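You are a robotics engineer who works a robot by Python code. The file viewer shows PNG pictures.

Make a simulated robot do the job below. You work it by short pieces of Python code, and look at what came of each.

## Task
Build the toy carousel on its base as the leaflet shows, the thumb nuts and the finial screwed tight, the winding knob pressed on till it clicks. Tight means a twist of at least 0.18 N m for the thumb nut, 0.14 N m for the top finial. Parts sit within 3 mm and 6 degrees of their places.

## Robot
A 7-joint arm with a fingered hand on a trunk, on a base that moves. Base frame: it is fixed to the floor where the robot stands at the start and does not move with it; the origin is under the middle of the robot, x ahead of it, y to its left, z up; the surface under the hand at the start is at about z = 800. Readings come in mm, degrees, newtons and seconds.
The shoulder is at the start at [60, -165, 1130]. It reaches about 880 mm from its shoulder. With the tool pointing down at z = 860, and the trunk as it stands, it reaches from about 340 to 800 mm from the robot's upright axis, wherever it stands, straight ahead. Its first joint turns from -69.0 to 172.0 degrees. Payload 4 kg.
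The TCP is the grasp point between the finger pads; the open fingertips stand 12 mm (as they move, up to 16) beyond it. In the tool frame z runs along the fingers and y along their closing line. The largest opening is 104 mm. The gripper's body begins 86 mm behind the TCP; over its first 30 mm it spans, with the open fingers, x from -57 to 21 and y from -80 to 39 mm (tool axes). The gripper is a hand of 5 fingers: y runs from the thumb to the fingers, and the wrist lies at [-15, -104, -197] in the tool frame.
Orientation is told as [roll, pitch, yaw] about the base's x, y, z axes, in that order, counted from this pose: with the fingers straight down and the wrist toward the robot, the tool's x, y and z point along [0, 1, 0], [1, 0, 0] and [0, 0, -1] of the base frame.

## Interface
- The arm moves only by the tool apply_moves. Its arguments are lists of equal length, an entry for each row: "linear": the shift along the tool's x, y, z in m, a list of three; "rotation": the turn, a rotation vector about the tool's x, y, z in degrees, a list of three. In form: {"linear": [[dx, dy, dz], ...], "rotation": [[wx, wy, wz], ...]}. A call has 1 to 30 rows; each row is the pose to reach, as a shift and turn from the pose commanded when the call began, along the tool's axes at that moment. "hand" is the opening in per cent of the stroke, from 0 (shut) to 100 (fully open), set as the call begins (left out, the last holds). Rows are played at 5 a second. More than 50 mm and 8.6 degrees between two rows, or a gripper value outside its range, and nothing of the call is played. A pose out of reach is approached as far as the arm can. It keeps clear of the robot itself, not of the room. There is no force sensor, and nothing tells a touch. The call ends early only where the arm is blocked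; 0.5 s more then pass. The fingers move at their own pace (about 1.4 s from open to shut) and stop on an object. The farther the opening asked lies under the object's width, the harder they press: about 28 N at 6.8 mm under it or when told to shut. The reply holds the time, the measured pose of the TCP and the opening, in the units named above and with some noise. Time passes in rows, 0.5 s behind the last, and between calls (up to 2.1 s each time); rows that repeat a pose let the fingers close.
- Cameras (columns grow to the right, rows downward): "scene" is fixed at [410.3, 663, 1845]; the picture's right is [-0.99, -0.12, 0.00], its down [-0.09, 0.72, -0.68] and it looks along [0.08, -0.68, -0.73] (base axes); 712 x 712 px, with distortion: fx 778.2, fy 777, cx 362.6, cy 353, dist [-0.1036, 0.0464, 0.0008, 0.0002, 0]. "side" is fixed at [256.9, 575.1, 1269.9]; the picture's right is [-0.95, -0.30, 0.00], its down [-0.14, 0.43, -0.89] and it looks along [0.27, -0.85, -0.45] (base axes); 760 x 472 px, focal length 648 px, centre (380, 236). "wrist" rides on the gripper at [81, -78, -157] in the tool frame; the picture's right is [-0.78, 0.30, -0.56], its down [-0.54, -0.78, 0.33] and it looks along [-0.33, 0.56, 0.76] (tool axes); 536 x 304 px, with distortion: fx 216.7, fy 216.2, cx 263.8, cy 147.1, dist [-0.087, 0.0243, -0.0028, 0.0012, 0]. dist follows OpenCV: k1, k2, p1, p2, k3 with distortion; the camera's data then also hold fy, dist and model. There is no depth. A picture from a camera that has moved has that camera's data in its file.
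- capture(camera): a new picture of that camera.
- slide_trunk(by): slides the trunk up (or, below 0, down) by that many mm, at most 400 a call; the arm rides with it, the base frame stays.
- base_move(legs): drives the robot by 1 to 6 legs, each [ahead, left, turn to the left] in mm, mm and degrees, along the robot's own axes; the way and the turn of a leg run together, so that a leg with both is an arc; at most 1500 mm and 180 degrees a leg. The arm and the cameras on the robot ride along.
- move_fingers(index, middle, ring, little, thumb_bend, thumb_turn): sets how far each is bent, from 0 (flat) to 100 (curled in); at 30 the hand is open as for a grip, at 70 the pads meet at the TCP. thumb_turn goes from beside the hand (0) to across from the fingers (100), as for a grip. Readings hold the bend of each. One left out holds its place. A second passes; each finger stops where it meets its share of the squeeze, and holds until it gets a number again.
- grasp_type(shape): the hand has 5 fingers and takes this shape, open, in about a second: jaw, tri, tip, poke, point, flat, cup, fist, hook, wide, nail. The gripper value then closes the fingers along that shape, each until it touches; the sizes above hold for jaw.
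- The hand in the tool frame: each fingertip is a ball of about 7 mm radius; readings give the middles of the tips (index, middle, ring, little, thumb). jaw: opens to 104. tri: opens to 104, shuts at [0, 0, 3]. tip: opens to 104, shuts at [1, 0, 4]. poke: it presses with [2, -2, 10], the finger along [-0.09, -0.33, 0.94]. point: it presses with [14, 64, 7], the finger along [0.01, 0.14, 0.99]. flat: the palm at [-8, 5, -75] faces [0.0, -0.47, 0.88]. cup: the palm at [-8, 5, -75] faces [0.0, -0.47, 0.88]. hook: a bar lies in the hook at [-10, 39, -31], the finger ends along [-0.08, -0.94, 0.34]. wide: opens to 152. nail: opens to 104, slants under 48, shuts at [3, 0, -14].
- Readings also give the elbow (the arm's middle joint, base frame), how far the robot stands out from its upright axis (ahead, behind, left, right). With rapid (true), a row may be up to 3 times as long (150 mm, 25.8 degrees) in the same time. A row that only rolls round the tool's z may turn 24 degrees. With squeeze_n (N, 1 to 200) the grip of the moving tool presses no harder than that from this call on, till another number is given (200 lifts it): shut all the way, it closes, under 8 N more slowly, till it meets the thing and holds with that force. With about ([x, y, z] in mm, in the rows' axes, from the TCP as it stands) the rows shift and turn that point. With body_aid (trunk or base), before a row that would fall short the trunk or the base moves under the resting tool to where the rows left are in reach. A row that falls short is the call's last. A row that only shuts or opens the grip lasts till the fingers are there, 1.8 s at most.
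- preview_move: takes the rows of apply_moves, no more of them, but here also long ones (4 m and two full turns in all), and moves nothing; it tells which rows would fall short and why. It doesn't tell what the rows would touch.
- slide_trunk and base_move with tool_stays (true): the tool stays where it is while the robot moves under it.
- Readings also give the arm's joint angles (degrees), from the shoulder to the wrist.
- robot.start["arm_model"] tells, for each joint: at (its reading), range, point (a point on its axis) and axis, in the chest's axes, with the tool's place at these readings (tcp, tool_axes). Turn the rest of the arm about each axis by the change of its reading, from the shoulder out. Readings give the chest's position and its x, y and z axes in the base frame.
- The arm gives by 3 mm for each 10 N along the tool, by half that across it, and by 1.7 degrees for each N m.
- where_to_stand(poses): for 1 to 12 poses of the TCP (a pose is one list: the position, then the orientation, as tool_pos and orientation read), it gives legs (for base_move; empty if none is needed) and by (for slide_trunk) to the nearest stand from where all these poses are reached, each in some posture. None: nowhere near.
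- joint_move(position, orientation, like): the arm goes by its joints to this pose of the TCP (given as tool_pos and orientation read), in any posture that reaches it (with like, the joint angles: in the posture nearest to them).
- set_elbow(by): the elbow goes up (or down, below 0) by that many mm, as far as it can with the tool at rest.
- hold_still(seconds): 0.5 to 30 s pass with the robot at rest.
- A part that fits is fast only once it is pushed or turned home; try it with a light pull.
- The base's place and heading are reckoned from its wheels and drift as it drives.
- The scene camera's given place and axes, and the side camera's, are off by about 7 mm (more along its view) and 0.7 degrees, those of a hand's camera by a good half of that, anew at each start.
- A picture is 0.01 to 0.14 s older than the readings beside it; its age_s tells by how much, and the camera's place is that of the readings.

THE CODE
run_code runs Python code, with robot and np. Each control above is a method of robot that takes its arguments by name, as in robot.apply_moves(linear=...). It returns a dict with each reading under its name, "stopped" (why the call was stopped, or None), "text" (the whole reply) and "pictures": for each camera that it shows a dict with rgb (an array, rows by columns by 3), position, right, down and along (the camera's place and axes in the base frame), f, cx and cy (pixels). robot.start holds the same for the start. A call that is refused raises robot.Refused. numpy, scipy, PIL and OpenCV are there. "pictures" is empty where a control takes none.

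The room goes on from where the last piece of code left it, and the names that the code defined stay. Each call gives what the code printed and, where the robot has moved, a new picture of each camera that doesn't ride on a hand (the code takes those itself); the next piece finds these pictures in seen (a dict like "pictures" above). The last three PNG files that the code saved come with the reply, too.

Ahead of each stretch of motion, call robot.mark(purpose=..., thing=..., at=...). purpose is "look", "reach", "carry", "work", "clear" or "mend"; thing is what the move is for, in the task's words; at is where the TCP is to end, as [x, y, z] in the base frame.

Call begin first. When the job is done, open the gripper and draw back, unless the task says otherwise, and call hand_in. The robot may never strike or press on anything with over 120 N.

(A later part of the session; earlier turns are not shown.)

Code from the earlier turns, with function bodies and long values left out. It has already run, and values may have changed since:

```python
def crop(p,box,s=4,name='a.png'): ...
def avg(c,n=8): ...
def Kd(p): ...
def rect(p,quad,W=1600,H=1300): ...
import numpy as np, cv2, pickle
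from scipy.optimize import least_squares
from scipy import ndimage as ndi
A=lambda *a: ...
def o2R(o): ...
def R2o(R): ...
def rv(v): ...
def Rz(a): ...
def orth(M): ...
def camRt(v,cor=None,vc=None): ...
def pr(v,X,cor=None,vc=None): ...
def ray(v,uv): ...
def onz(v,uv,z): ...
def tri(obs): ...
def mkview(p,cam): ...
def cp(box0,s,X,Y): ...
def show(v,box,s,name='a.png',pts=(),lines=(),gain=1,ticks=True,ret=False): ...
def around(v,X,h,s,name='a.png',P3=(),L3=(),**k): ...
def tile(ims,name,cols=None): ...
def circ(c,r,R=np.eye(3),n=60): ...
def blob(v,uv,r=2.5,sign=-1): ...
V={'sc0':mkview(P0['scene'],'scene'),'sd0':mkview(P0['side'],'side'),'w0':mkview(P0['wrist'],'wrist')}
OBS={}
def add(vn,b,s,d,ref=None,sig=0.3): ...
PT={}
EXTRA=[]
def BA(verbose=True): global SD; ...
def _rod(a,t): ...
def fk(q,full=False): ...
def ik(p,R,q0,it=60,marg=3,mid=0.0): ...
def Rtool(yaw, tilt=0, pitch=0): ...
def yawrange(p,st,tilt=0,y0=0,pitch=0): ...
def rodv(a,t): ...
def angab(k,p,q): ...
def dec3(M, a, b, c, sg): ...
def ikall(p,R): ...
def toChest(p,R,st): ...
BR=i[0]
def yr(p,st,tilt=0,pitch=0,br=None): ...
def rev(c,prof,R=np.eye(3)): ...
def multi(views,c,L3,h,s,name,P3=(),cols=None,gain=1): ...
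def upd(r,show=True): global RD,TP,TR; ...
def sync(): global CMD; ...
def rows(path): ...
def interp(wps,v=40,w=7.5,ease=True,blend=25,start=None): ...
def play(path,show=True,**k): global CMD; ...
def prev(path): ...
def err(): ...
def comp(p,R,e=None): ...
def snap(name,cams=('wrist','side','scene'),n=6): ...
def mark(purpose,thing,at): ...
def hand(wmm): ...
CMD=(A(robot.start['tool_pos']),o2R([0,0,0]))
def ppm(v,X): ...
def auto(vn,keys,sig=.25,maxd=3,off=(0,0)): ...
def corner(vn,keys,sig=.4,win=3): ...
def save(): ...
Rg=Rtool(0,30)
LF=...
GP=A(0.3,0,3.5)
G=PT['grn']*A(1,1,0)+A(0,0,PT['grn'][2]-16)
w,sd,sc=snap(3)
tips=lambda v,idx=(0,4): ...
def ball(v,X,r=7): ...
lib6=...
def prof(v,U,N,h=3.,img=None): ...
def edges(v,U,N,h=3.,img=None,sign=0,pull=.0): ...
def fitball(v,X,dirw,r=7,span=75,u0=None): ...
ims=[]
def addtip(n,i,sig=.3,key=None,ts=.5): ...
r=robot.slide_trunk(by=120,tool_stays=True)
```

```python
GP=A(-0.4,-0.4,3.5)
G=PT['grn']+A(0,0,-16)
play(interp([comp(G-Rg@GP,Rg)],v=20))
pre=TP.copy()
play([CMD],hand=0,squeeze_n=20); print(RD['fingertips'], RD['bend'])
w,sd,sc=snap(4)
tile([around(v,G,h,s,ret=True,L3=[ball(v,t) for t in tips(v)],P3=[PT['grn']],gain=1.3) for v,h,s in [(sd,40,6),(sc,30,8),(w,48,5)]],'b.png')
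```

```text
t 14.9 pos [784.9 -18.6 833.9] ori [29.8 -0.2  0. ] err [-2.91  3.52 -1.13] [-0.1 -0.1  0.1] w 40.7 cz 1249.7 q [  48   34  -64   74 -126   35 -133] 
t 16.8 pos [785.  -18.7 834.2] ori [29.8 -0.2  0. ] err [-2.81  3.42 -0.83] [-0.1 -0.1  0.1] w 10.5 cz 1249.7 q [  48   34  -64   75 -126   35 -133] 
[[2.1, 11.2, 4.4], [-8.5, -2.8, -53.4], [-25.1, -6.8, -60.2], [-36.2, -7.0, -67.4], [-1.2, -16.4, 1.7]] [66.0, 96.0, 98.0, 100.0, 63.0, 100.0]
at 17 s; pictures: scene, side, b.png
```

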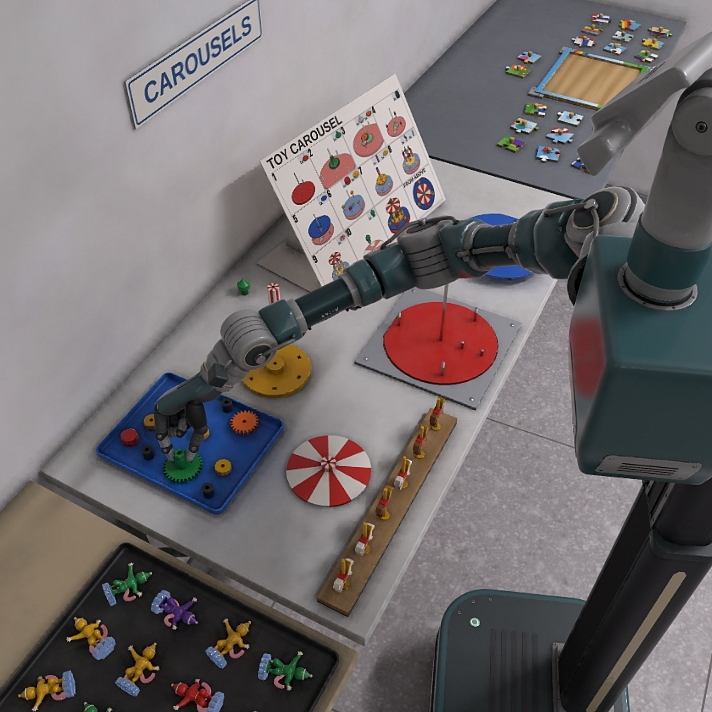

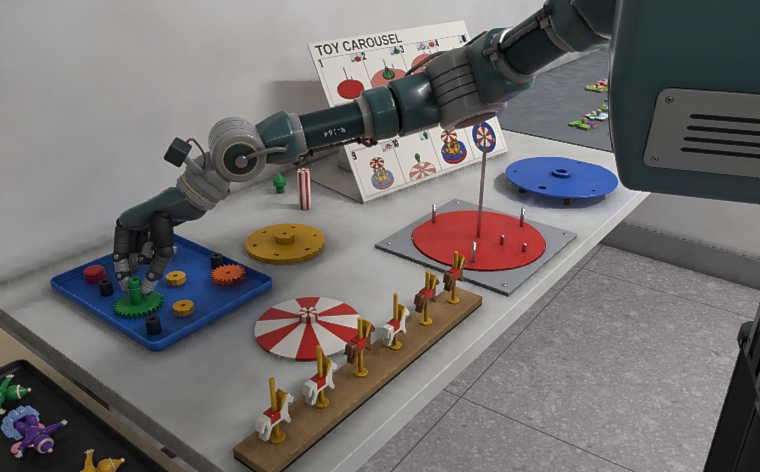

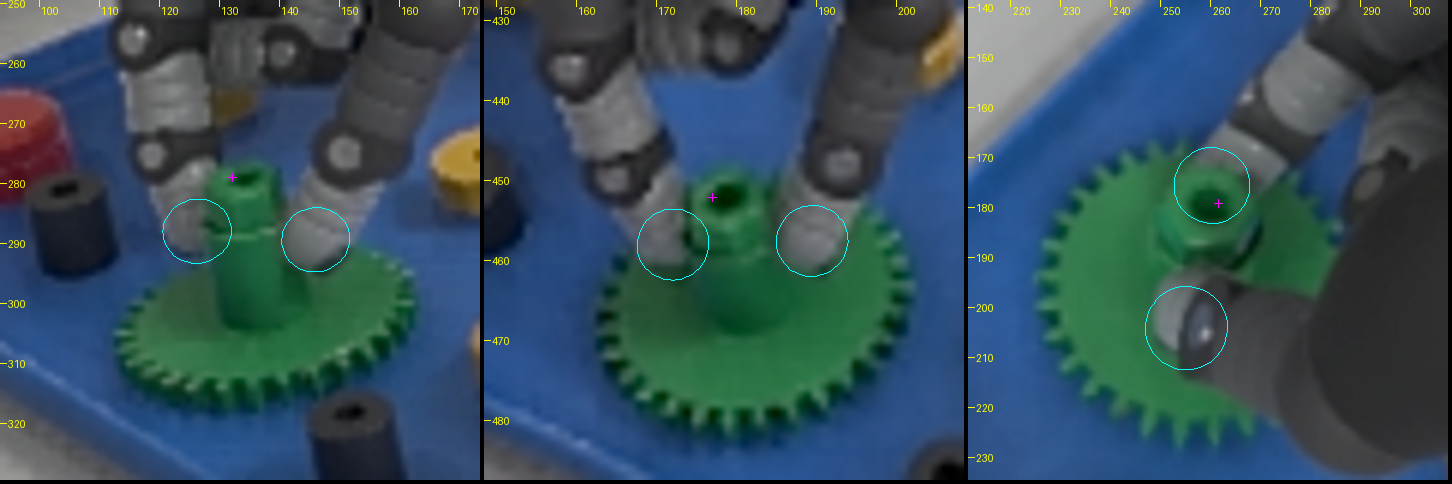

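```python
ob=[(sd,blob(sd,(134,279),3)),(sc,blob(sc,(179,452),3)),(w,blob(w,(260,179),5))]
X,e=tri(ob); print(X,e,PT['grn']); print(tips(w)); print(tri(ob[:2]))
for v in (sd,sc):
    for i in (0,4):
        T=tips(v,(i,))[0]; c,e=fitball(v,T,TR@A(0,.5 if i==0 else -.5,1),span=55); print(i,c-pr(v,T),e)
tile([around(v,G,h,s,ret=True,gain=1.5) for v,h,s in [(sd,22,16),(sc,16,22),(w,30,12)]],'b.png',2)
```

```text
[783.75 -17.15 846.46] [-0.9  -0.35 -0.49 -0.14 -0.01  0.91] [786.55 -17.68 845.09]
[array([796.21, -14.69, 831.46]), array([768.61, -18.9 , 832.07])]
(array([783.13, -17.76, 845.62]), array([-0.09,  0.05,  0.1 , -0.09]))
0 [-0.89 -2.11] 0.07071730001849459
4 [-1.25 -1.14] 0.18772476050719608
0 [-1.09 -1.98] 0.14787607488978
4 [-0.72 -1.26] 0.04026958632950595
at 17 s; pictures: b.png
```

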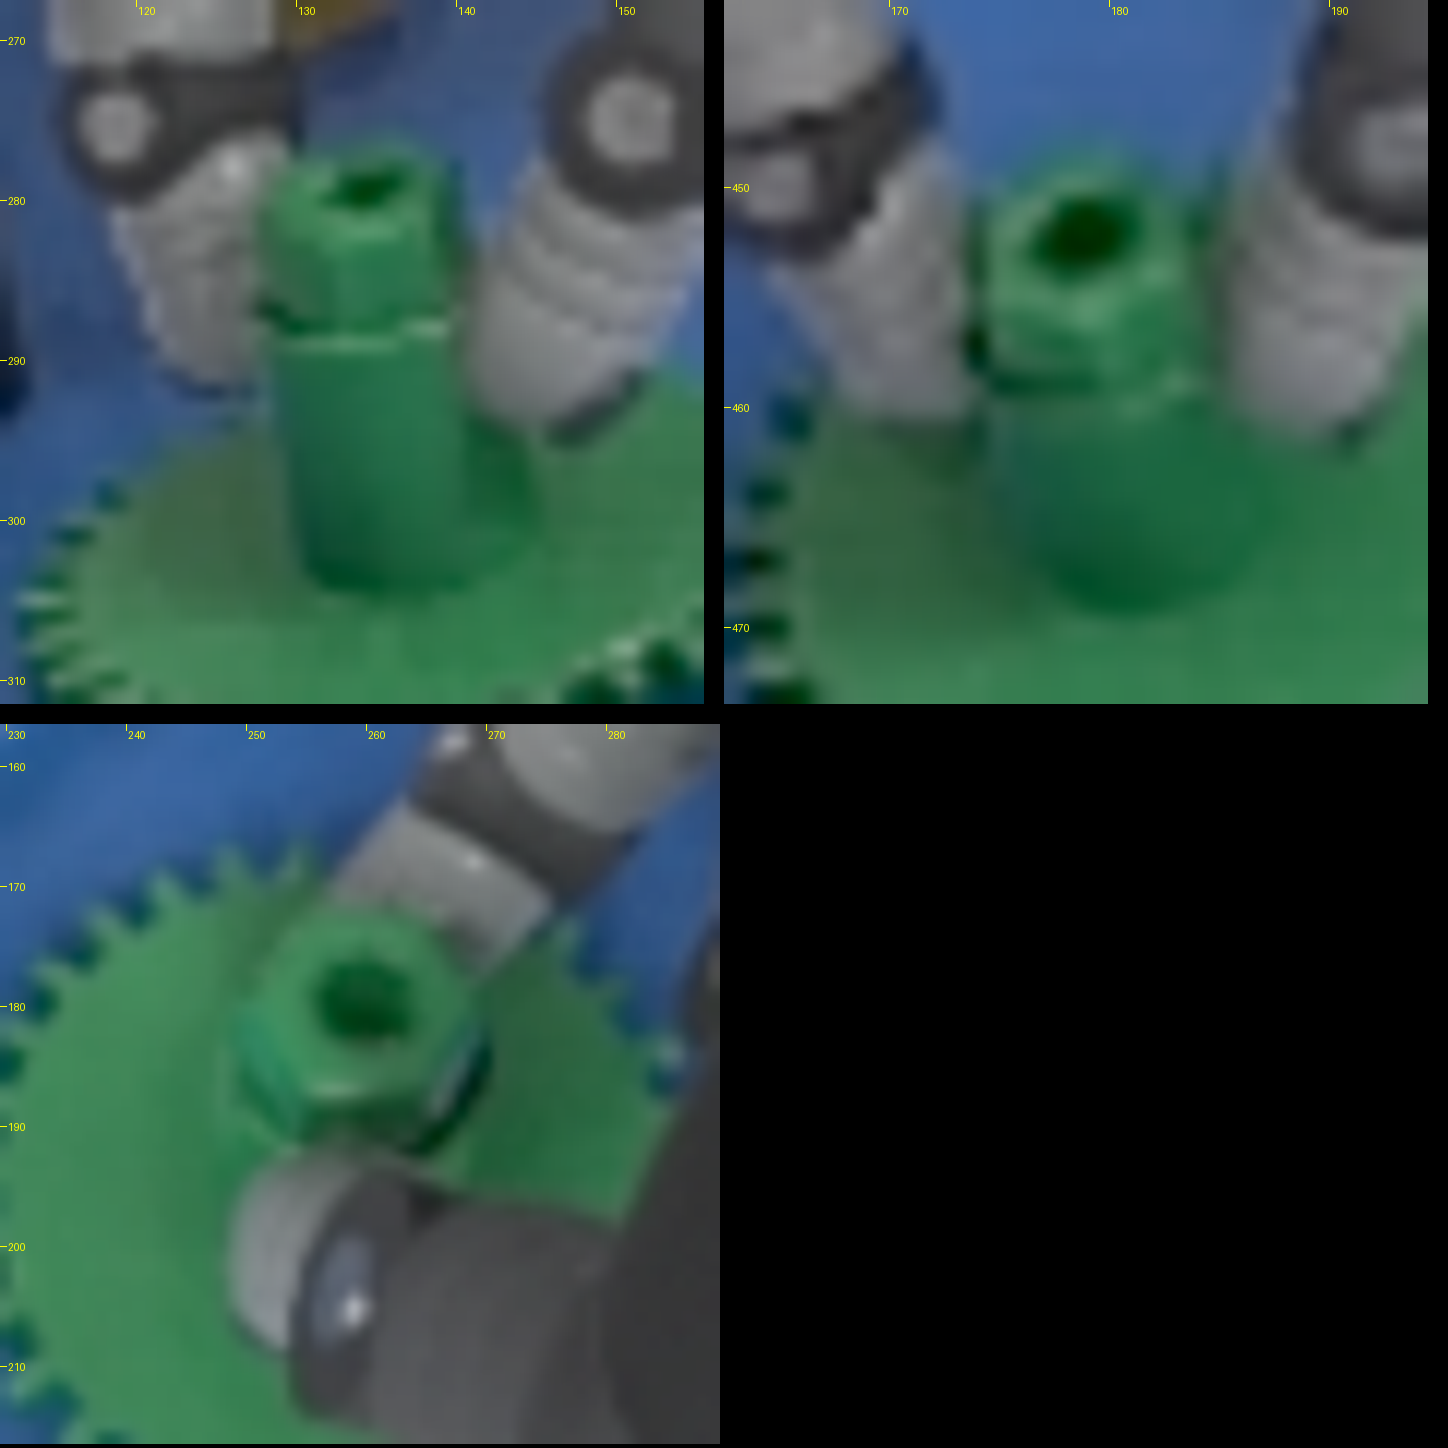

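```python
def simq(path,q=None):
    q=A(RD['joint angles']) if q is None else q; c=A(RD['chest position']); Rc=orth(A(RD['chest axes']).T); out=[]
    for p,R in path:
        q,e=ik(Rc.T@(p-c),Rc.T@R,q,it=20,marg=0); ps=fk(q,True)[2]; out.append((q,e,c+Rc@ps[3]))
    return out
AX=tri([(V['sd0'],cp((360,140),5,592,486)),(V['sc0'],cp((345,220),5,478,602))])[0]; print(AX)
Rp=Rtool(15,30); H=A(AX[0]+20,AX[1]+45,1020)
path=interp([(CMD[0]+A(0,0,45),Rg),(CMD[0]+A(-80,-50,130),Rg),(H,Rp)],v=42)
print(len(path))
for q,e,el in simq(path)[::3]: print(np.round(q),round(e,1),el)
prev(path)
```

```text
[ 389.33 -352.43  809.48]
15
[  50.   35.  -64.   76. -124.   37. -133.] 0.0 [ 415.56 -303.12 1067.92]
[  50.   49.  -60.   99. -123.   46. -124.] 0.0 [ 374.56 -372.09 1106.15]
[  45.   70.  -57.  115. -112.   41. -130.] 0.0 [ 290.34 -438.52 1163.05]
[  38.   94.  -58.  123.  -83.   27. -157.] 0.0 [ 192.61 -465.4  1261.88]
[ 145.  123. -138.  126.  -83.   70. -171.] 43.3 [  98.92 -416.16 1097.52]
would fall short: row 13, 14, 15 (row 13: joint 7 at its end (1 is at the shoulder); short by 38.0 mm and 2.0 degrees; another posture of the arm reaches the last pose; with body_aid the robot looks for a place from which the rows are in reach)
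fingertips at the last pose, as now bent (base frame): [[418.0, -299.0, 1017.0], [415.0, -339.0, 1061.0], [416.0, -357.0, 1060.0], [419.0, -369.0, 1060.0], [393.0, -309.0, 1017.0]]
at 17 s; pictures: scene, side
```

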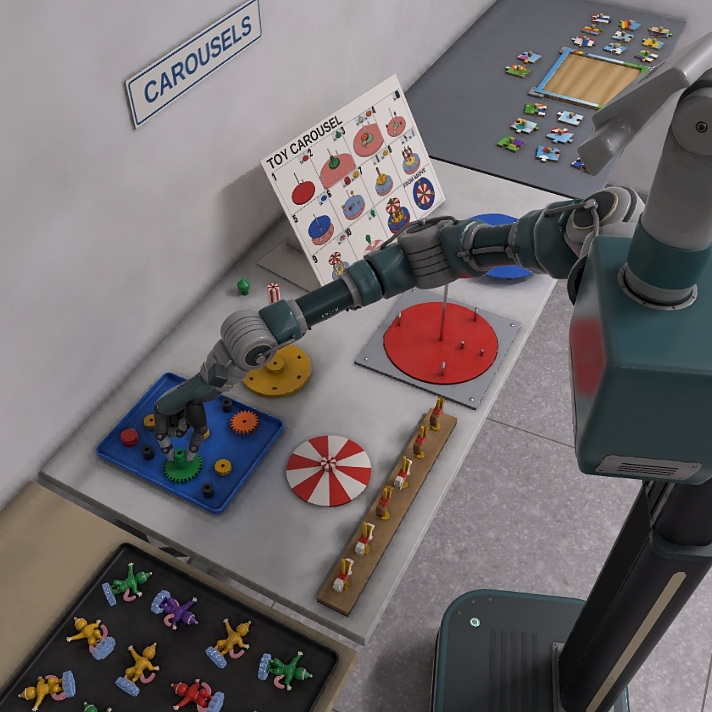

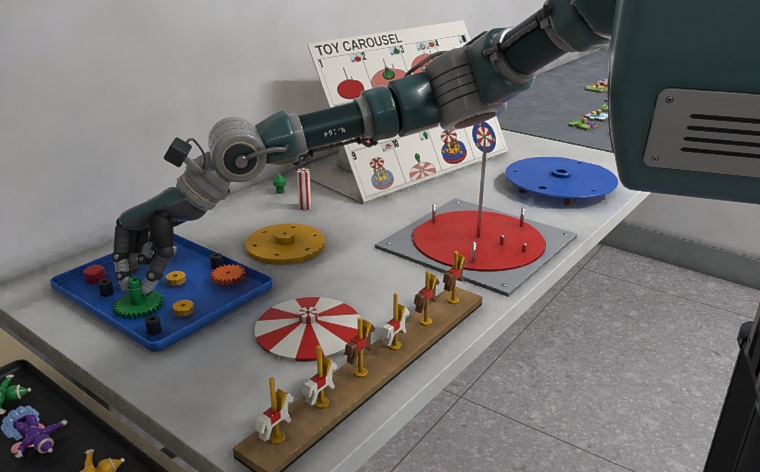

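```python
def tab(p,tilt,yaws,sw=(-40,-68,-100),cz=1250,br=None,pitch=0):
    for y in yaws:
        o=ikall(*toChest(p,Rtool(y,tilt,pitch),(130,40,0,cz)))
        if o is None: print(y,None); continue
        q,m,el=o; s='%4d'%y
        for a in sw:
            i=int(round((a+180)/4)); s+=' | '+' '.join('%4d'%x for x in q[BR if br is None else br,i])+(' ok' if m[BR if br is None else br,i]>0 else ' --')
        print(s)
print('top t30'); tab(A(389,-352,1010),30,range(-90,181,30))
print('bot t30'); tab(A(389,-352,835),30,range(-90,181,30))
print('A t0'); tab(A(384,-265,840),0,range(-180,181,30))
print('tray t0'); tab(A(780,-80,820),0,range(-90,91,30))
print('tray t30'); tab(A(780,-20,830),30,range(-90,91,30))
```

```text
top t30
-90 None
-60 None
 -30 |  -33   19   70  135 -105   86 -160 ok |  -59   28   68  135  -98   60 -155 ok |  -92   38   72  135  -90   30 -152 --
   0 |  -29   30   66  121  -89   97  176 -- |  -56   40   67  121  -76   72  172 -- |  -92   49   75  121  -54   46  159 --
  30 |  -20   40   56  108  -80  111  157 ok |  -48   52   59  108  -66   89  150 ok |  -92   62   77  108  -45   67  135 --
  60 |   -8   46   41  100  -77  127  141 -- |  -32   62   43  100  -64  106  133 ok |  -93   75   78  100  -45   85  118 --
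  90 |    3   47   26   98  -78  141  126 -- |  -10   66   19   98  -66  120  117 -- | -100   86   86   98  -51   99  104 --
 120 |   11   45   13  103  -83  155  109 -- |    6   66    0  103  -72  133  101 -- |  100   85 -114  103  -59  109   89 ok
 150 |   12   42    6  112  -99  166   81 -- |   14   64  -12  112  -83  142   82 -- |   97   80 -112  112  -71  116   75 --
 180 |    8   39    2  126 -164  170    3 -- |   12   63  -15  126 -102  149   56 -- |   98   79 -115  126  -86  120   59 --
bot t30
 -90 |  -42    2   26  134  167   60  -89 -- |  -52   25   16  134  163   67  -60 ok |  -59   53    6  134  164   75  -30 --
 -60 |  -37   -4   46  128 -145   53 -151 ok |  -53   14   34  128 -156   40 -119 ok |  -68   38   25  128  176   34  -70 --
 -30 |  -32    4   54  118 -116   69  172 -- |  -50   19   43  118 -108   46 -175 -- |  -69   40   35  118 -107   19 -159 --
   0 |  -27   17   53  105 -103   86  150 ok |  -44   31   42  105  -87   64  153 ok |  -65   50   36  105  -63   38  144 ok
  30 |  -19   28   45   93  -99  103  132 ok |  -34   43   34   93  -80   82  132 ok |  -54   62   27   93  -56   60  123 ok
  60 |   -9   34   33   85 -102  118  113 -- |  -20   51   20   85  -82   98  114 ok |  -29   71    3   85  -58   78  107 ok
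  90 |    0   36   20   83 -111  130   94 -- |   -6   54    2   83  -88  112   98 ok |    5   73  -32   83  -66   90   93 ok
 120 |    2   34    9   87 -126  140   70 -- |    3   53  -11   87  -99  122   81 -- |   30   71  -59   87  -77   99   80 ok
 150 |    1   32    2   97 -148  145   41 -- |    5   52  -20   97 -114  128   62 -- |   40   69  -73   97  -91  104   68 ok
 180 |   -5   30   -2  110 -173  141    8 -- |    1   52  -24  110 -135  131   40 -- |   42   68  -81  110 -109  108   56 ok
A t0
-180 |   -5   32    1  115 -133  141   20 -- |   -1   55  -18  115 -108  121   36 -- |   45   73  -79  115  -90   93   41 ok
-150 |   -7   32   -5  121 -155  143  -13 -- |    2   55  -27  121 -123  126   13 -- |   54   70  -92  121 -104  100   26 ok
-120 |  -13   32   -9  129 -177  135  -46 -- |   -1   55  -31  129 -144  126  -13 -- |   54   68  -98  129 -122  104    8 ok
 -90 |  -24   31   -7  136  168  117  -75 -- |  -14   55  -26  136 -168  117  -45 -- |   43   71  -94  136 -146  105  -15 ok
 -60 |  -38   22    4  141  165   90 -108 -- |  -38   48   -7  141  174   95  -81 -- |  -10   75  -45  141 -174   95  -50 --
 -30 |  -43    7   21  141 -173   66 -155 -- |  -52   32   13  141 -178   65 -125 -- |  -59   61    6  141  175   65  -91 --
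   0 |  -39    3   35  137 -141   69  158 ok |  -52   25   27  137 -144   52 -177 -- |  -68   51   23  137 -162   38 -139 --
  30 |  -33   10   40  129 -121   82  129 ok |  -49   29   32  129 -115   59  141 ok |  -69   54   30  129 -115   32  159 --
  60 |  -27   18   38  122 -110   97  107 ok |  -43   38   30  122  -98   73  114 ok |  -64   62   30  122  -85   44  115 ok
  90 |  -20   25   31  115 -107  111   89 ok |  -33   46   22  115  -92   87   93 ok |  -52   71   20  115  -75   59   90 ok
 120 |  -13   30   21  111 -109  124   69 -- |  -21   52    9  111  -92  100   74 ok |  -22   77   -9  111  -75   73   71 ok
 150 |   -8   32   10  111 -117  134   47 -- |   -9   54   -5  111  -97  112   56 ok |   21   77  -53  111  -80   85   56 ok
 180 |   -5   32    1  115 -133  141   20 -- |   -1   55  -18  115 -108  121   36 -- |   45   73  -79  115  -90   93   41 ok
tray t0
 -90 |   55    0  -46   37 -176  100  -64 -- |   62    3  -73   37 -148   97  -55 ok |   72    3 -104   37 -117   90  -48 ok
 -60 |   45    8  -46   61  179   93  -88 -- |   57   15  -73   61 -156   90  -74 ok |   73   16 -105   61 -129   80  -60 ok
 -30 |   38   16  -42   74 -177   79 -115 -- |   52   25  -70   74 -159   75  -97 ok |   73   25 -105   74 -139   65  -79 ok
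   0 |   34   20  -36   77 -162   64 -148 ok |   49   31  -65   77 -150   57 -129 ok |   72   33 -103   77 -139   45 -108 ok
  30 |   36   22  -32   71 -137   58  168 ok |   49   33  -61   71 -123   45 -177 -- |   71   36 -101   71 -109   28 -163 ok
  60 |   43   20  -32   56 -114   66  126 ok |   54   29  -61   56  -92   52  130 ok |   71   32  -99   56  -60   37  125 ok
  90 |   58   13  -36   27 -104   79   86 ok |   63   17  -64   27  -77   73   86 ok |   70   18  -98   27  -45   66   82 ok
tray t30
 -90 |   42    3  -53   63  169   97  -38 -- |   55    9  -79   63 -164   97  -23 -- |   72    7 -109   63 -137   88   -8 ok
 -60 |   34   14  -48   80  170   78  -64 -- |   50   22  -76   80 -171   78  -45 -- |   72   21 -109   80 -152   72  -24 ok
 -30 |   29   20  -39   84 -172   56  -98 -- |   45   31  -68   84 -165   52  -75 -- |   70   32 -106   84 -159   46  -47 ok
   0 |   32   22  -33   74 -134   47 -150 ok |   46   33  -62   74 -125   34 -133 ok |   68   36 -101   74 -123   17 -108 ok
  30 |   44   18  -33   50 -103   60  159 ok |   54   26  -63   50  -78   48  159 ok |   68   28  -99   50  -41   35  149 ok
60 None
90 None
at 17 s; pictures: none, as the robot has not moved
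```

```python
def stn(): return (130,40,0,RD['chest position'][2])
def sol(p,R,sw,br,cz=None):
    c=A(RD['chest position']); Rc=orth(A(RD['chest axes']).T)
    if cz: c[2]=cz
    q,m,el=ikall(Rc.T@(p-c),Rc.T@R); i=int(round((sw+180)/4)); return q[br,i],m[br,i]
L1=A(700,-60,1060)
path=interp([(CMD[0]+A(0,0,45),Rg),(L1,Rg)],v=42)
qa=simq(path)[-1][0]; print(qa)
H=A(AX[0]+35,AX[1]+50,1050)
qb,m=sol(H,Rp,-76,BR^1); print(qb,m)
c=A(RD['chest position'])
for u in np.linspace(0,1,11):
    p,R,ps,ax=fk(qa+(qb-qa)*u,True); print(round(u,1),p+c,'wr',ps[5]+c,'el',ps[3]+c,'up',R@(Rg.T@A(0,0,1)))
print(PT['lf1'], tri([(V['sc0'],A(39,474)),(V['w1'],A(238,75))]))
```

```text
[  58.92   54.58  -55.02  110.38 -116.31   59.34 -119.13]
[-62.68  55.88  69.16 122.25 113.91 -69.39  -8.48] 3.31821356165473
0.0 [ 700.61  -60.06 1061.88] wr [ 595.77 -171.39 1225.2 ] el [ 375.58 -392.83 1152.48] up [-0.  0.  1.]
0.1 [ 666.59   -6.88 1116.9 ] wr [ 585.4  -194.77 1207.27] el [ 350.76 -395.04 1119.81] up [ 0.22 -0.59  0.78]
0.2 [ 662.51  -19.47 1196.6 ] wr [ 571.17 -223.59 1189.41] el [ 319.68 -397.58 1093.03] up [ 0.29 -0.94  0.21]
0.3 [ 682.94  -94.04 1254.55] wr [ 552.21 -256.14 1172.75] el [ 283.65 -400.36 1073.33] up [ 0.13 -0.89 -0.43]
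0.4 [ 706.83 -203.38 1261.67] wr [ 528.2  -290.57 1158.96] el [ 244.24 -403.27 1061.61] up [-0.18 -0.5  -0.84]
0.5 [ 712.57 -310.85 1217.01] wr [ 499.58 -324.96 1149.94] el [ 203.21 -406.19 1058.46] up [-0.5   0.04 -0.87]
0.6 [ 689.49 -386.13 1142.52] wr [ 467.65 -357.44 1147.45] el [ 162.38 -409.   1064.05] up [-0.68  0.5  -0.53]
0.7 [ 639.87 -415.11 1068.91] wr [ 434.45 -386.28 1152.76] el [ 123.63 -411.6  1078.19] up [-0.69  0.72  0.  ]
0.8 [ 573.29 -400.65 1022.09] wr [ 402.5  -409.95 1166.33] el [  88.77 -413.88 1100.25] up [-0.55  0.65  0.52]
0.9 [ 499.59 -357.04 1015.95] wr [ 374.47 -427.24 1187.65] el [  59.41 -415.77 1129.23] up [-0.3   0.37  0.88]
1.0 [ 425.19 -302.67 1051.83] wr [ 352.79 -437.25 1215.25] el [  36.95 -417.19 1163.78] up [-0.  0.  1.]
[ 613.53 -438.98  803.41] (array([1023.25,   17.97,  788.27]), array([ 0.  ,  0.  ,  0.01, -0.  ]))
at 17 s; pictures: none, as the robot has not moved
```

```python
L1=A(690,-30,1070)
path=interp([(CMD[0]+A(0,0,45),Rg),(L1,Rg)],v=42)
qa=simq(path)[-1][0]
H=A(AX[0]+45,AX[1]+60,1050)
qb,m=sol(H,Rp,-64,BR^1); print(qb,m)
dm=[]
for u in np.linspace(0,1,21):
    p,R,ps,ax=fk(qa+(qb-qa)*u,True); pts=[p+c,p+c+R@A(81,-78,-157),p+c+R@A(-30,50,-50)]
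    dm.append([min(np.linalg.norm(x-A(743,-508,1065)) for x in pts),min(x[2] for x in pts)])
print(np.min(dm,0))
if np.min(dm,0)[0]>100 and np.min(dm,0)[1]>1000:
    mark('carry','green gear',(AX[0],AX[1],832))
    play(path)
    r=robot.joint_move(position=H.tolist(),orientation=R2o(Rp).tolist(),like=qb.tolist()); CMD=(H,Rp); upd(r); print(RD['elbow'],RD['fingertips'])
    w,sd,sc=snap(5); show(w,(0,0,536,304),2.7,'a.png')
```

```text
[-45.14  52.92  60.34 123.06 106.31 -78.16  -2.37] 20.857095540682693
[ 145.07 1026.91]
t 18.8 pos [ 686.6  -26.6 1069.4] ori [29.8 -0.3 -0.1] err [-3.4  3.4 -0.6] [-0.2 -0.3 -0.1] w 10.4 cz 1248.8 q [  60   51  -56  115 -121   64 -112] 
Traceback (most recent call last):
  File "code22", line 14, in <module>
    r=robot.joint_move(position=H.tolist(),orientation=R2o(Rp).tolist(),like=qb.tolist()); CMD=(H,Rp); upd(r); print(RD['elbow'],RD['fingertips'])
Refused: it found no way there; nothing moved
at 19 s; pictures: scene, side
```

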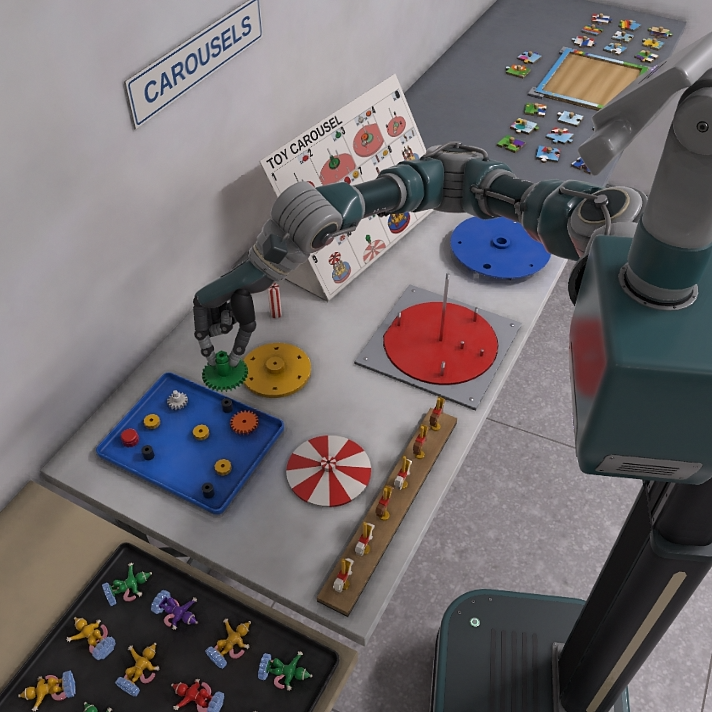

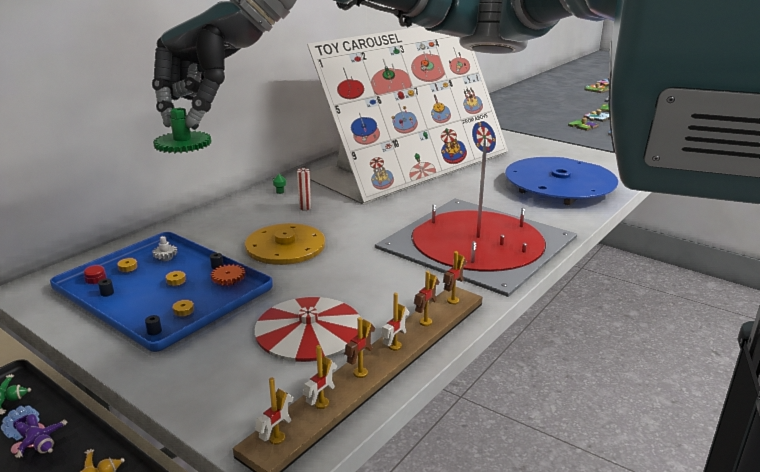

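```python
w,sd,sc=snap(5)
qa=A(RD['joint angles']); c=A(RD['chest position'])
def jpath(qa,qb,n=15):
    Ps=[];dl=[]
    for u in np.linspace(0,1,n):
        p,R=fk(qa+(qb-qa)*u); Ps.append(p+c); dl.append(min(np.linalg.norm(p+c+R@o-A(743,-508,1065)) for o in [A(0,0,0),A(81,-78,-157),A(-30,50,-50)]))
    Ps=A(Ps); a,b=Ps[0],Ps[-1]; d=b-a; t=np.clip((Ps-a)@d/(d@d),0,1)
    return np.linalg.norm(Ps-a-np.outer(t,d),axis=1).max(),Ps[:,2].min()-min(a[2],b[2]),min(dl),Ps[:,2].min()
print(jpath(qa,qb))
res=[]
for Hh in [(434,-292,1050),(420,-340,1040),(480,-250,1060),(470,-330,1060),(550,-200,1080),(450,-300,1120)]:
  for yaw in (-30,-15,0,15,30):
    for sw in (-48,-64,-80,-96):
        try: q,m=sol(A(Hh),Rtool(yaw,30),sw,BR^1)
        except Exception as e: continue
        if m>3: res.append((jpath(qa,q),Hh,yaw,sw,np.round(q),round(m)))
res.sort(key=lambda r:r[0][0])
for r in res[:25]: print(np.round(r[0]),*r[1:])
```

```text
(np.float64(280.86431115209353), np.float64(-22.29509573814653), np.float64(149.92679215222458), np.float64(1028.6402712112026))
[ 212.    0.  281. 1071.] (550, -200, 1080) -15 -80 [-41.  77.  45. 137.  69. -56.  67.] 7
[ 219.    0.  263. 1071.] (550, -200, 1080) 0 -80 [-37.  78.  42. 129.  87. -53.  41.] 15
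[ 233.    0.  240. 1071.] (550, -200, 1080) 15 -80 [-21.  80.  26. 121. 103. -56.  18.] 23
[ 242.  -15.  180. 1047.] (480, -250, 1060) 15 -80 [-60.  68.  63. 125. 110. -59.   4.] 6
[ 250.   -5.  238. 1066.] (550, -200, 1080) 30 -80 [ 12.  81.  -7. 113. 115. -63.  -1.] 31
[ 251.    0.  202. 1062.] (470, -330, 1060) -30 -64 [-50.  48.  66. 136.  74. -67.  47.] 8
[ 254.    0.  197. 1042.] (420, -340, 1040) -30 -64 [-55.  36.  70. 137.  79. -65.  35.] 7
[ 255.    0.  249. 1062.] (480, -250, 1060) -15 -64 [-44.  53.  56. 140.  77. -67.  44.] 4
[ 256.    0.  281. 1071.] (550, -200, 1080) -15 -64 [-14.  65.  26. 137.  67. -70.  61.] 7
[ 257.   -4.  170. 1058.] (470, -330, 1060) -15 -64 [-49.  51.  65. 128.  88. -67.  27.] 16
[ 259.    0.  210. 1052.] (434, -292, 1050) -15 -64 [-52.  43.  67. 138.  86. -67.  28.] 6
[ 259.    0.  275. 1071.] (550, -200, 1080) 0 -64 [-12.  66.  25. 129.  82. -67.  40.] 15
[ 261.    0.  211. 1071.] (450, -300, 1120) -15 -64 [-56.  53.  80. 135.  95. -71.  35.] 9
[ 261.  -11.  165. 1031.] (420, -340, 1040) -15 -64 [-54.  41.  70. 130.  92. -69.  17.] 12
[ 262.    0.  222. 1062.] (480, -250, 1060) 0 -64 [-40.  56.  54. 132.  91. -68.  24.] 12
[ 264.  -28.  151. 1033.] (480, -250, 1060) 30 -80 [-51.  73.  54. 118. 118. -68. -11.] 15
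[ 268.  -12.  177. 1040.] (434, -292, 1050) 0 -64 [-50.  48.  65. 130.  98. -72.  12.] 14
[ 269.    0.  253. 1071.] (550, -200, 1080) 15 -64 [ -3.  68.  17. 121.  95. -70.  20.] 23
[ 269.  -16.  134. 1046.] (470, -330, 1060) 0 -64 [-45.  55.  62. 120. 100. -72.   9.] 21
[ 270.    0.  176. 1071.] (450, -300, 1120) 0 -64 [-53.  57.  76. 127. 106. -74.  18.] 13
[ 271.  -48.  125. 1004.] (434, -292, 1050) 30 -80 [-62.  65.  66. 116. 121. -73. -20.] 4
[ 272.  -56.   78. 1006.] (470, -330, 1060) 30 -80 [-57.  72.  62. 105. 124. -77. -24.] 9
[ 274.  -11.  192. 1051.] (480, -250, 1060) 15 -64 [-34.  60.  48. 125. 101. -74.   8.] 19
[ 274.  -24.  137. 1018.] (420, -340, 1040) 0 -64 [-51.  46.  67. 122. 102. -75.   2.] 15
[ 281.  -22.  150. 1030.] (434, -292, 1050) 15 -64 [-45.  53.  60. 123. 106. -78.  -2.] 21
at 19 s; pictures: none, as the robot has not moved
```

```python
for y1,y2 in [(-25,-30),(-25,-40),(-30,-45),(-15,-35)]:
    pth=[(A(AX[0]+40,AX[1]+45,1025),Rtool(y1,30)),(A(AX[0],AX[1],1010),Rtool(y1,30)),(A(AX[0],AX[1],950),Rtool(y1,30)),(A(AX[0],AX[1],835),Rtool(y2,30))]
    path=interp(pth,v=42); print(y1,y2,len(path)); prev(path)
```

```text
-25 -30 16
every row is in reach
fingertips at the last pose, as now bent (base frame): [[400.0, -353.0, 832.0], [369.0, -381.0, 880.0], [358.0, -396.0, 879.0], [351.0, -406.0, 877.0], [376.0, -340.0, 832.0]]
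-25 -40 16
every row is in reach
fingertips at the last pose, as now bent (base frame): [[400.0, -355.0, 832.0], [364.0, -377.0, 880.0], [351.0, -390.0, 879.0], [342.0, -399.0, 877.0], [378.0, -338.0, 832.0]]
-30 -45 16
every row is in reach
fingertips at the last pose, as now bent (base frame): [[399.0, -356.0, 832.0], [362.0, -375.0, 880.0], [347.0, -386.0, 879.0], [338.0, -394.0, 877.0], [379.0, -338.0, 832.0]]
-15 -35 16
every row is in reach
fingertips at the last pose, as now bent (base frame): [[400.0, -354.0, 832.0], [366.0, -379.0, 880.0], [354.0, -393.0, 879.0], [346.0, -403.0, 877.0], [377.0, -339.0, 832.0]]
at 19 s; pictures: scene, side
```

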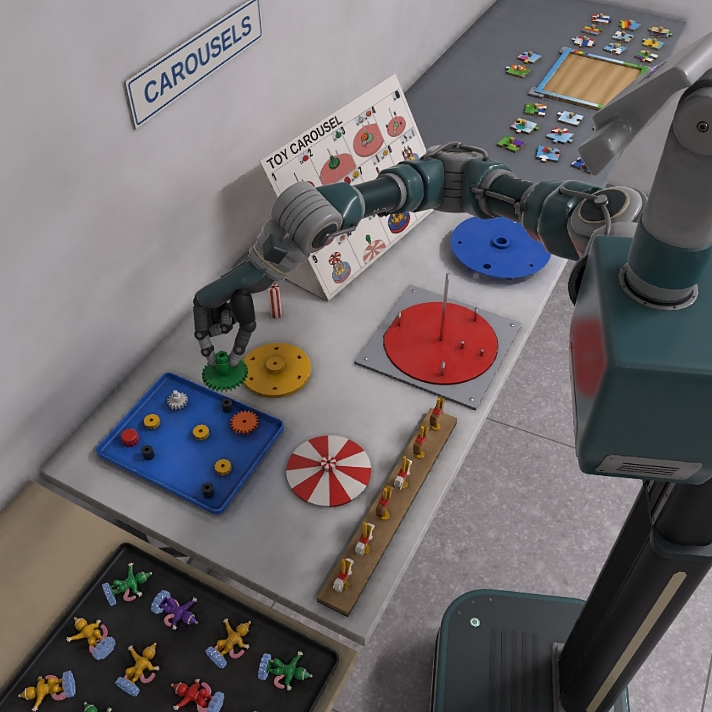

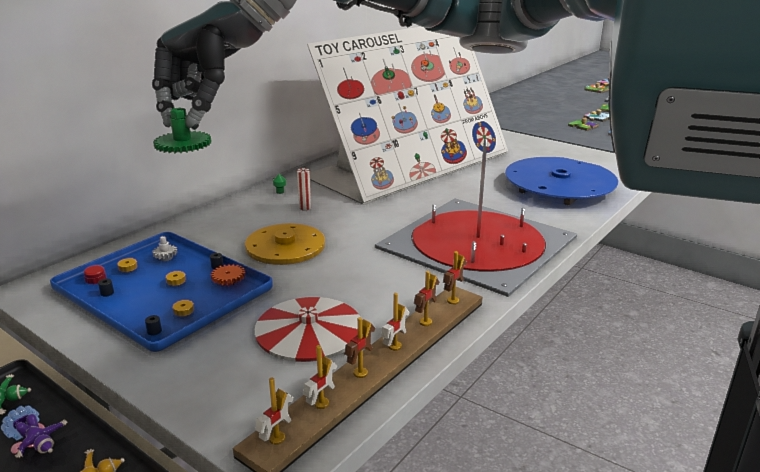

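```python
Rp=Rtool(-25,30)
mark('carry','green gear',(AX[0],AX[1],832))
play(interp([comp(A(AX[0]+38,AX[1]-22+60,1022),Rp)],v=42)); print(RD['elbow'])
w,sd,sc=snap(6); show(w,(0,0,536,304),2.7,'a.png',pts=[pr(w,PT[k]) for k in PT if k[0]!='@']+[pr(w,AX),pr(w,AX+A(0,0,165))])
tile([around(v,TP+A(-20,-20,-50),h,s,ret=True,gain=1.2) for v,h,s in [(sd,70,5),(sc,58,6)]],'b.png')
```

```text
t 22.1 pos [ 432.7 -314.6 1022.2] ori [ 29.8   0.2 -24.9] err [ 1.97  3.23 -0.4 ] [-0.3  -0.03  0.  ] w 10.5 cz 1249.3 q [  43  130  -82  139 -133    4  -94] 
[52.8, -397.5, 1400.2]
at 22 s; pictures: scene, side, a.png, b.png
```

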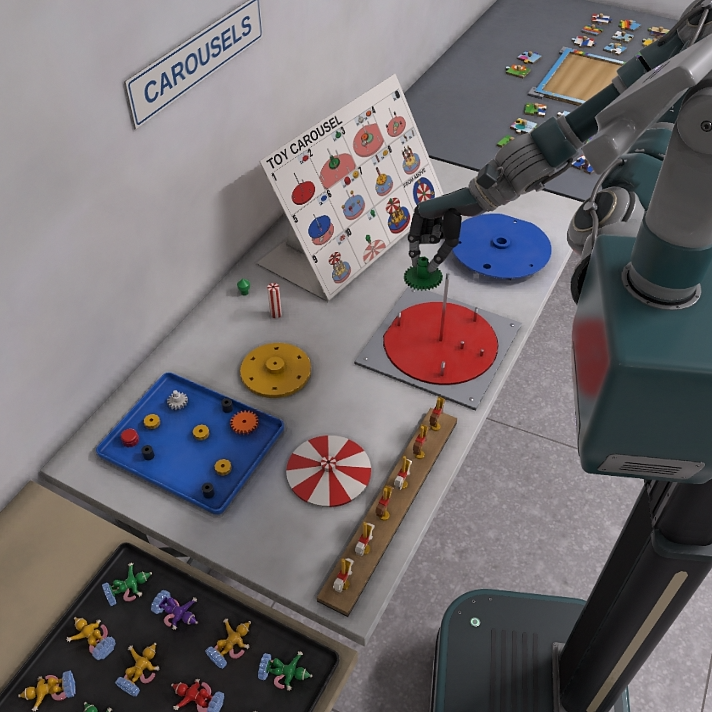

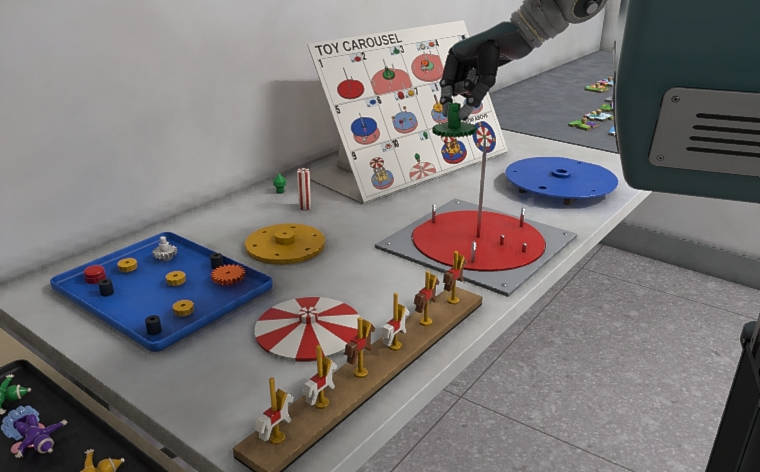

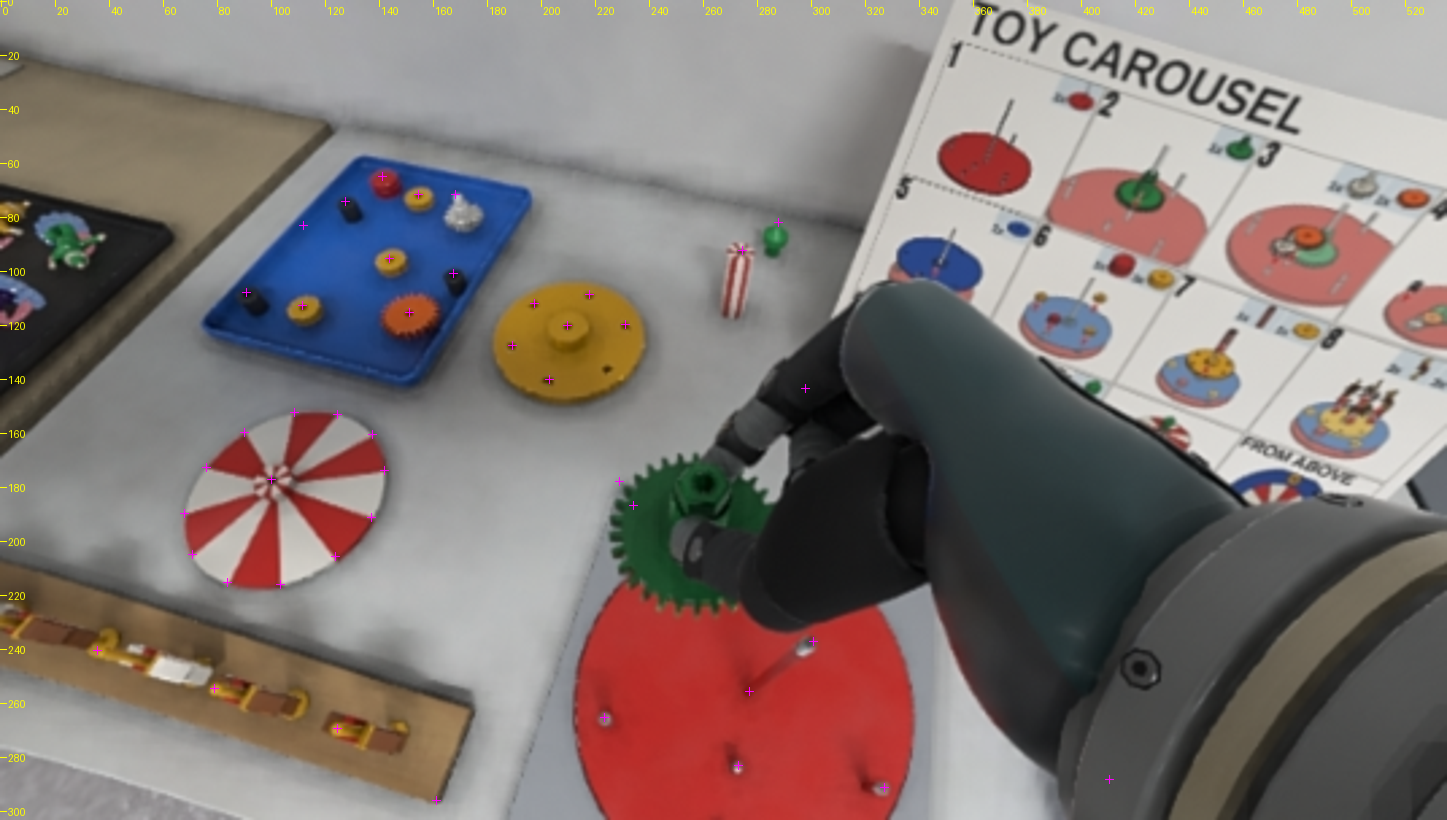

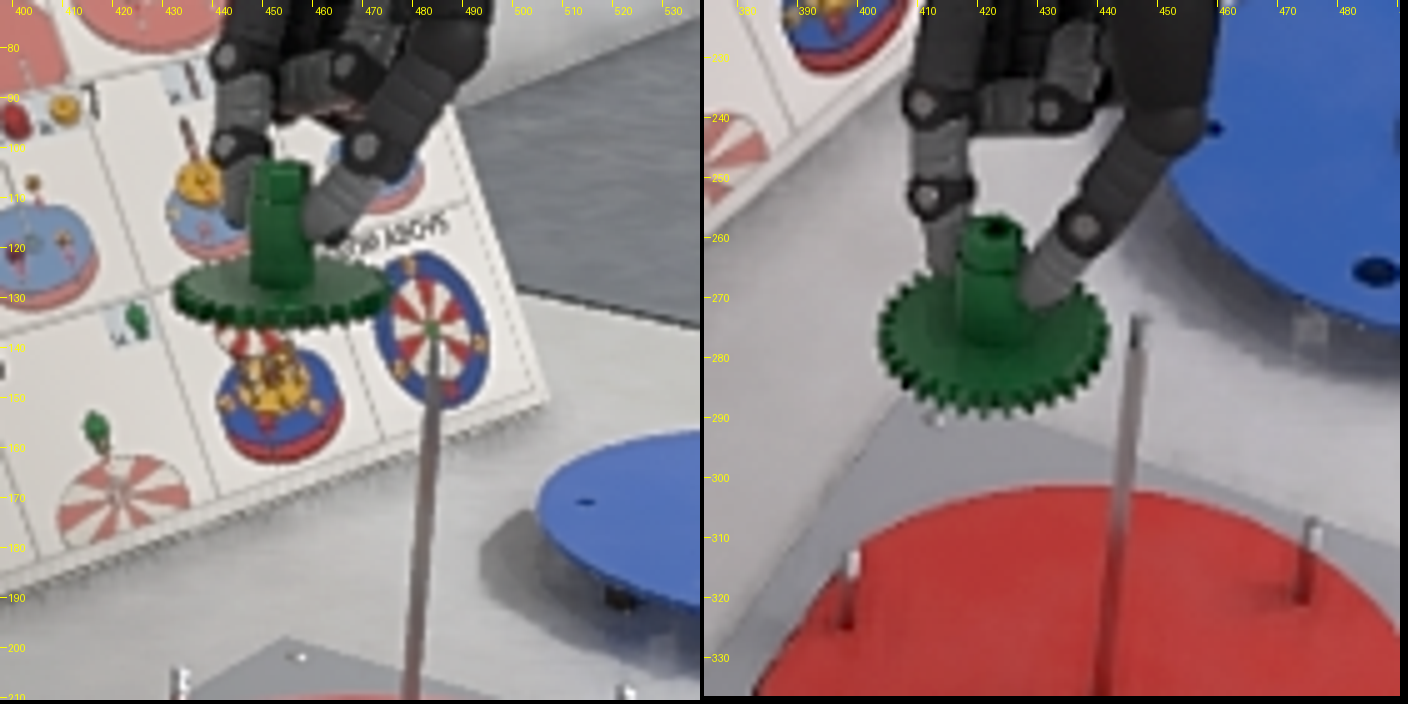

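```python
auto('w6',['n2','n3','s2','org','plat','h0','h2','h3','h4','h5','can'],sig=.3)
PT['h1']=onz(V['sd0'],OBS['h1']['sd0'][0],PT['h0'][2]); auto('w6',['h1'],sig=.3)
us=corner('w6',['c0','c1','c2','c3','c4','c5','c6','c7','c8','c9','c10','c11'],win=2,sig=.5)+corner('w6',['rk3'],win=3,sig=.5)
print([np.round(OBS[k]['w6'][0]-pr(w,PT[k]),1) for k in OBS if 'w6' in OBS[k]])
show(w,(205,215,345,304),10,'a.png',pts=[pr(w,PT[k]) for k in ['stA','stC','idl']]+[pr(w,AX),pr(w,AX+A(0,0,165))])
tile([around(v,AX+A(0,0,155),14,20,ret=True,gain=1.2,P3=[AX+A(0,0,h) for h in (140,150,160,165)]) for v in (sd,sc)],'b.png')
show(w,(340,0,536,200),7,'c.png')
```

```text
miss n2 [ 0.57 -3.39]
miss n3 [-3.79 -1.94]
[array([0.4, 0.8]), array([0.1, 0.7]), array([0. , 0.6]), array([-0.2,  0.6]), array([-0.7,  0.4]), array([-0.3,  0.5]), array([-0.2,  0.3]), array([0. , 0.7]), array([-0.1,  0.6]), array([0.4, 0.7]), array([1.2, 1.3]), array([-0.3,  0.7]), array([0.4, 0.4]), array([0.2, 1.7]), array([0.2, 0.4]), array([0.8, 0.1]), array([0.5, 0.3]), array([0.8, 0.5]), array([0.9, 0.7]), array([0.7, 0.8]), array([-0.5,  1.9]), array([-0. ,  0.8]), array([-0.6,  1. ])]
at 22 s; pictures: a.png, b.png, c.png
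```

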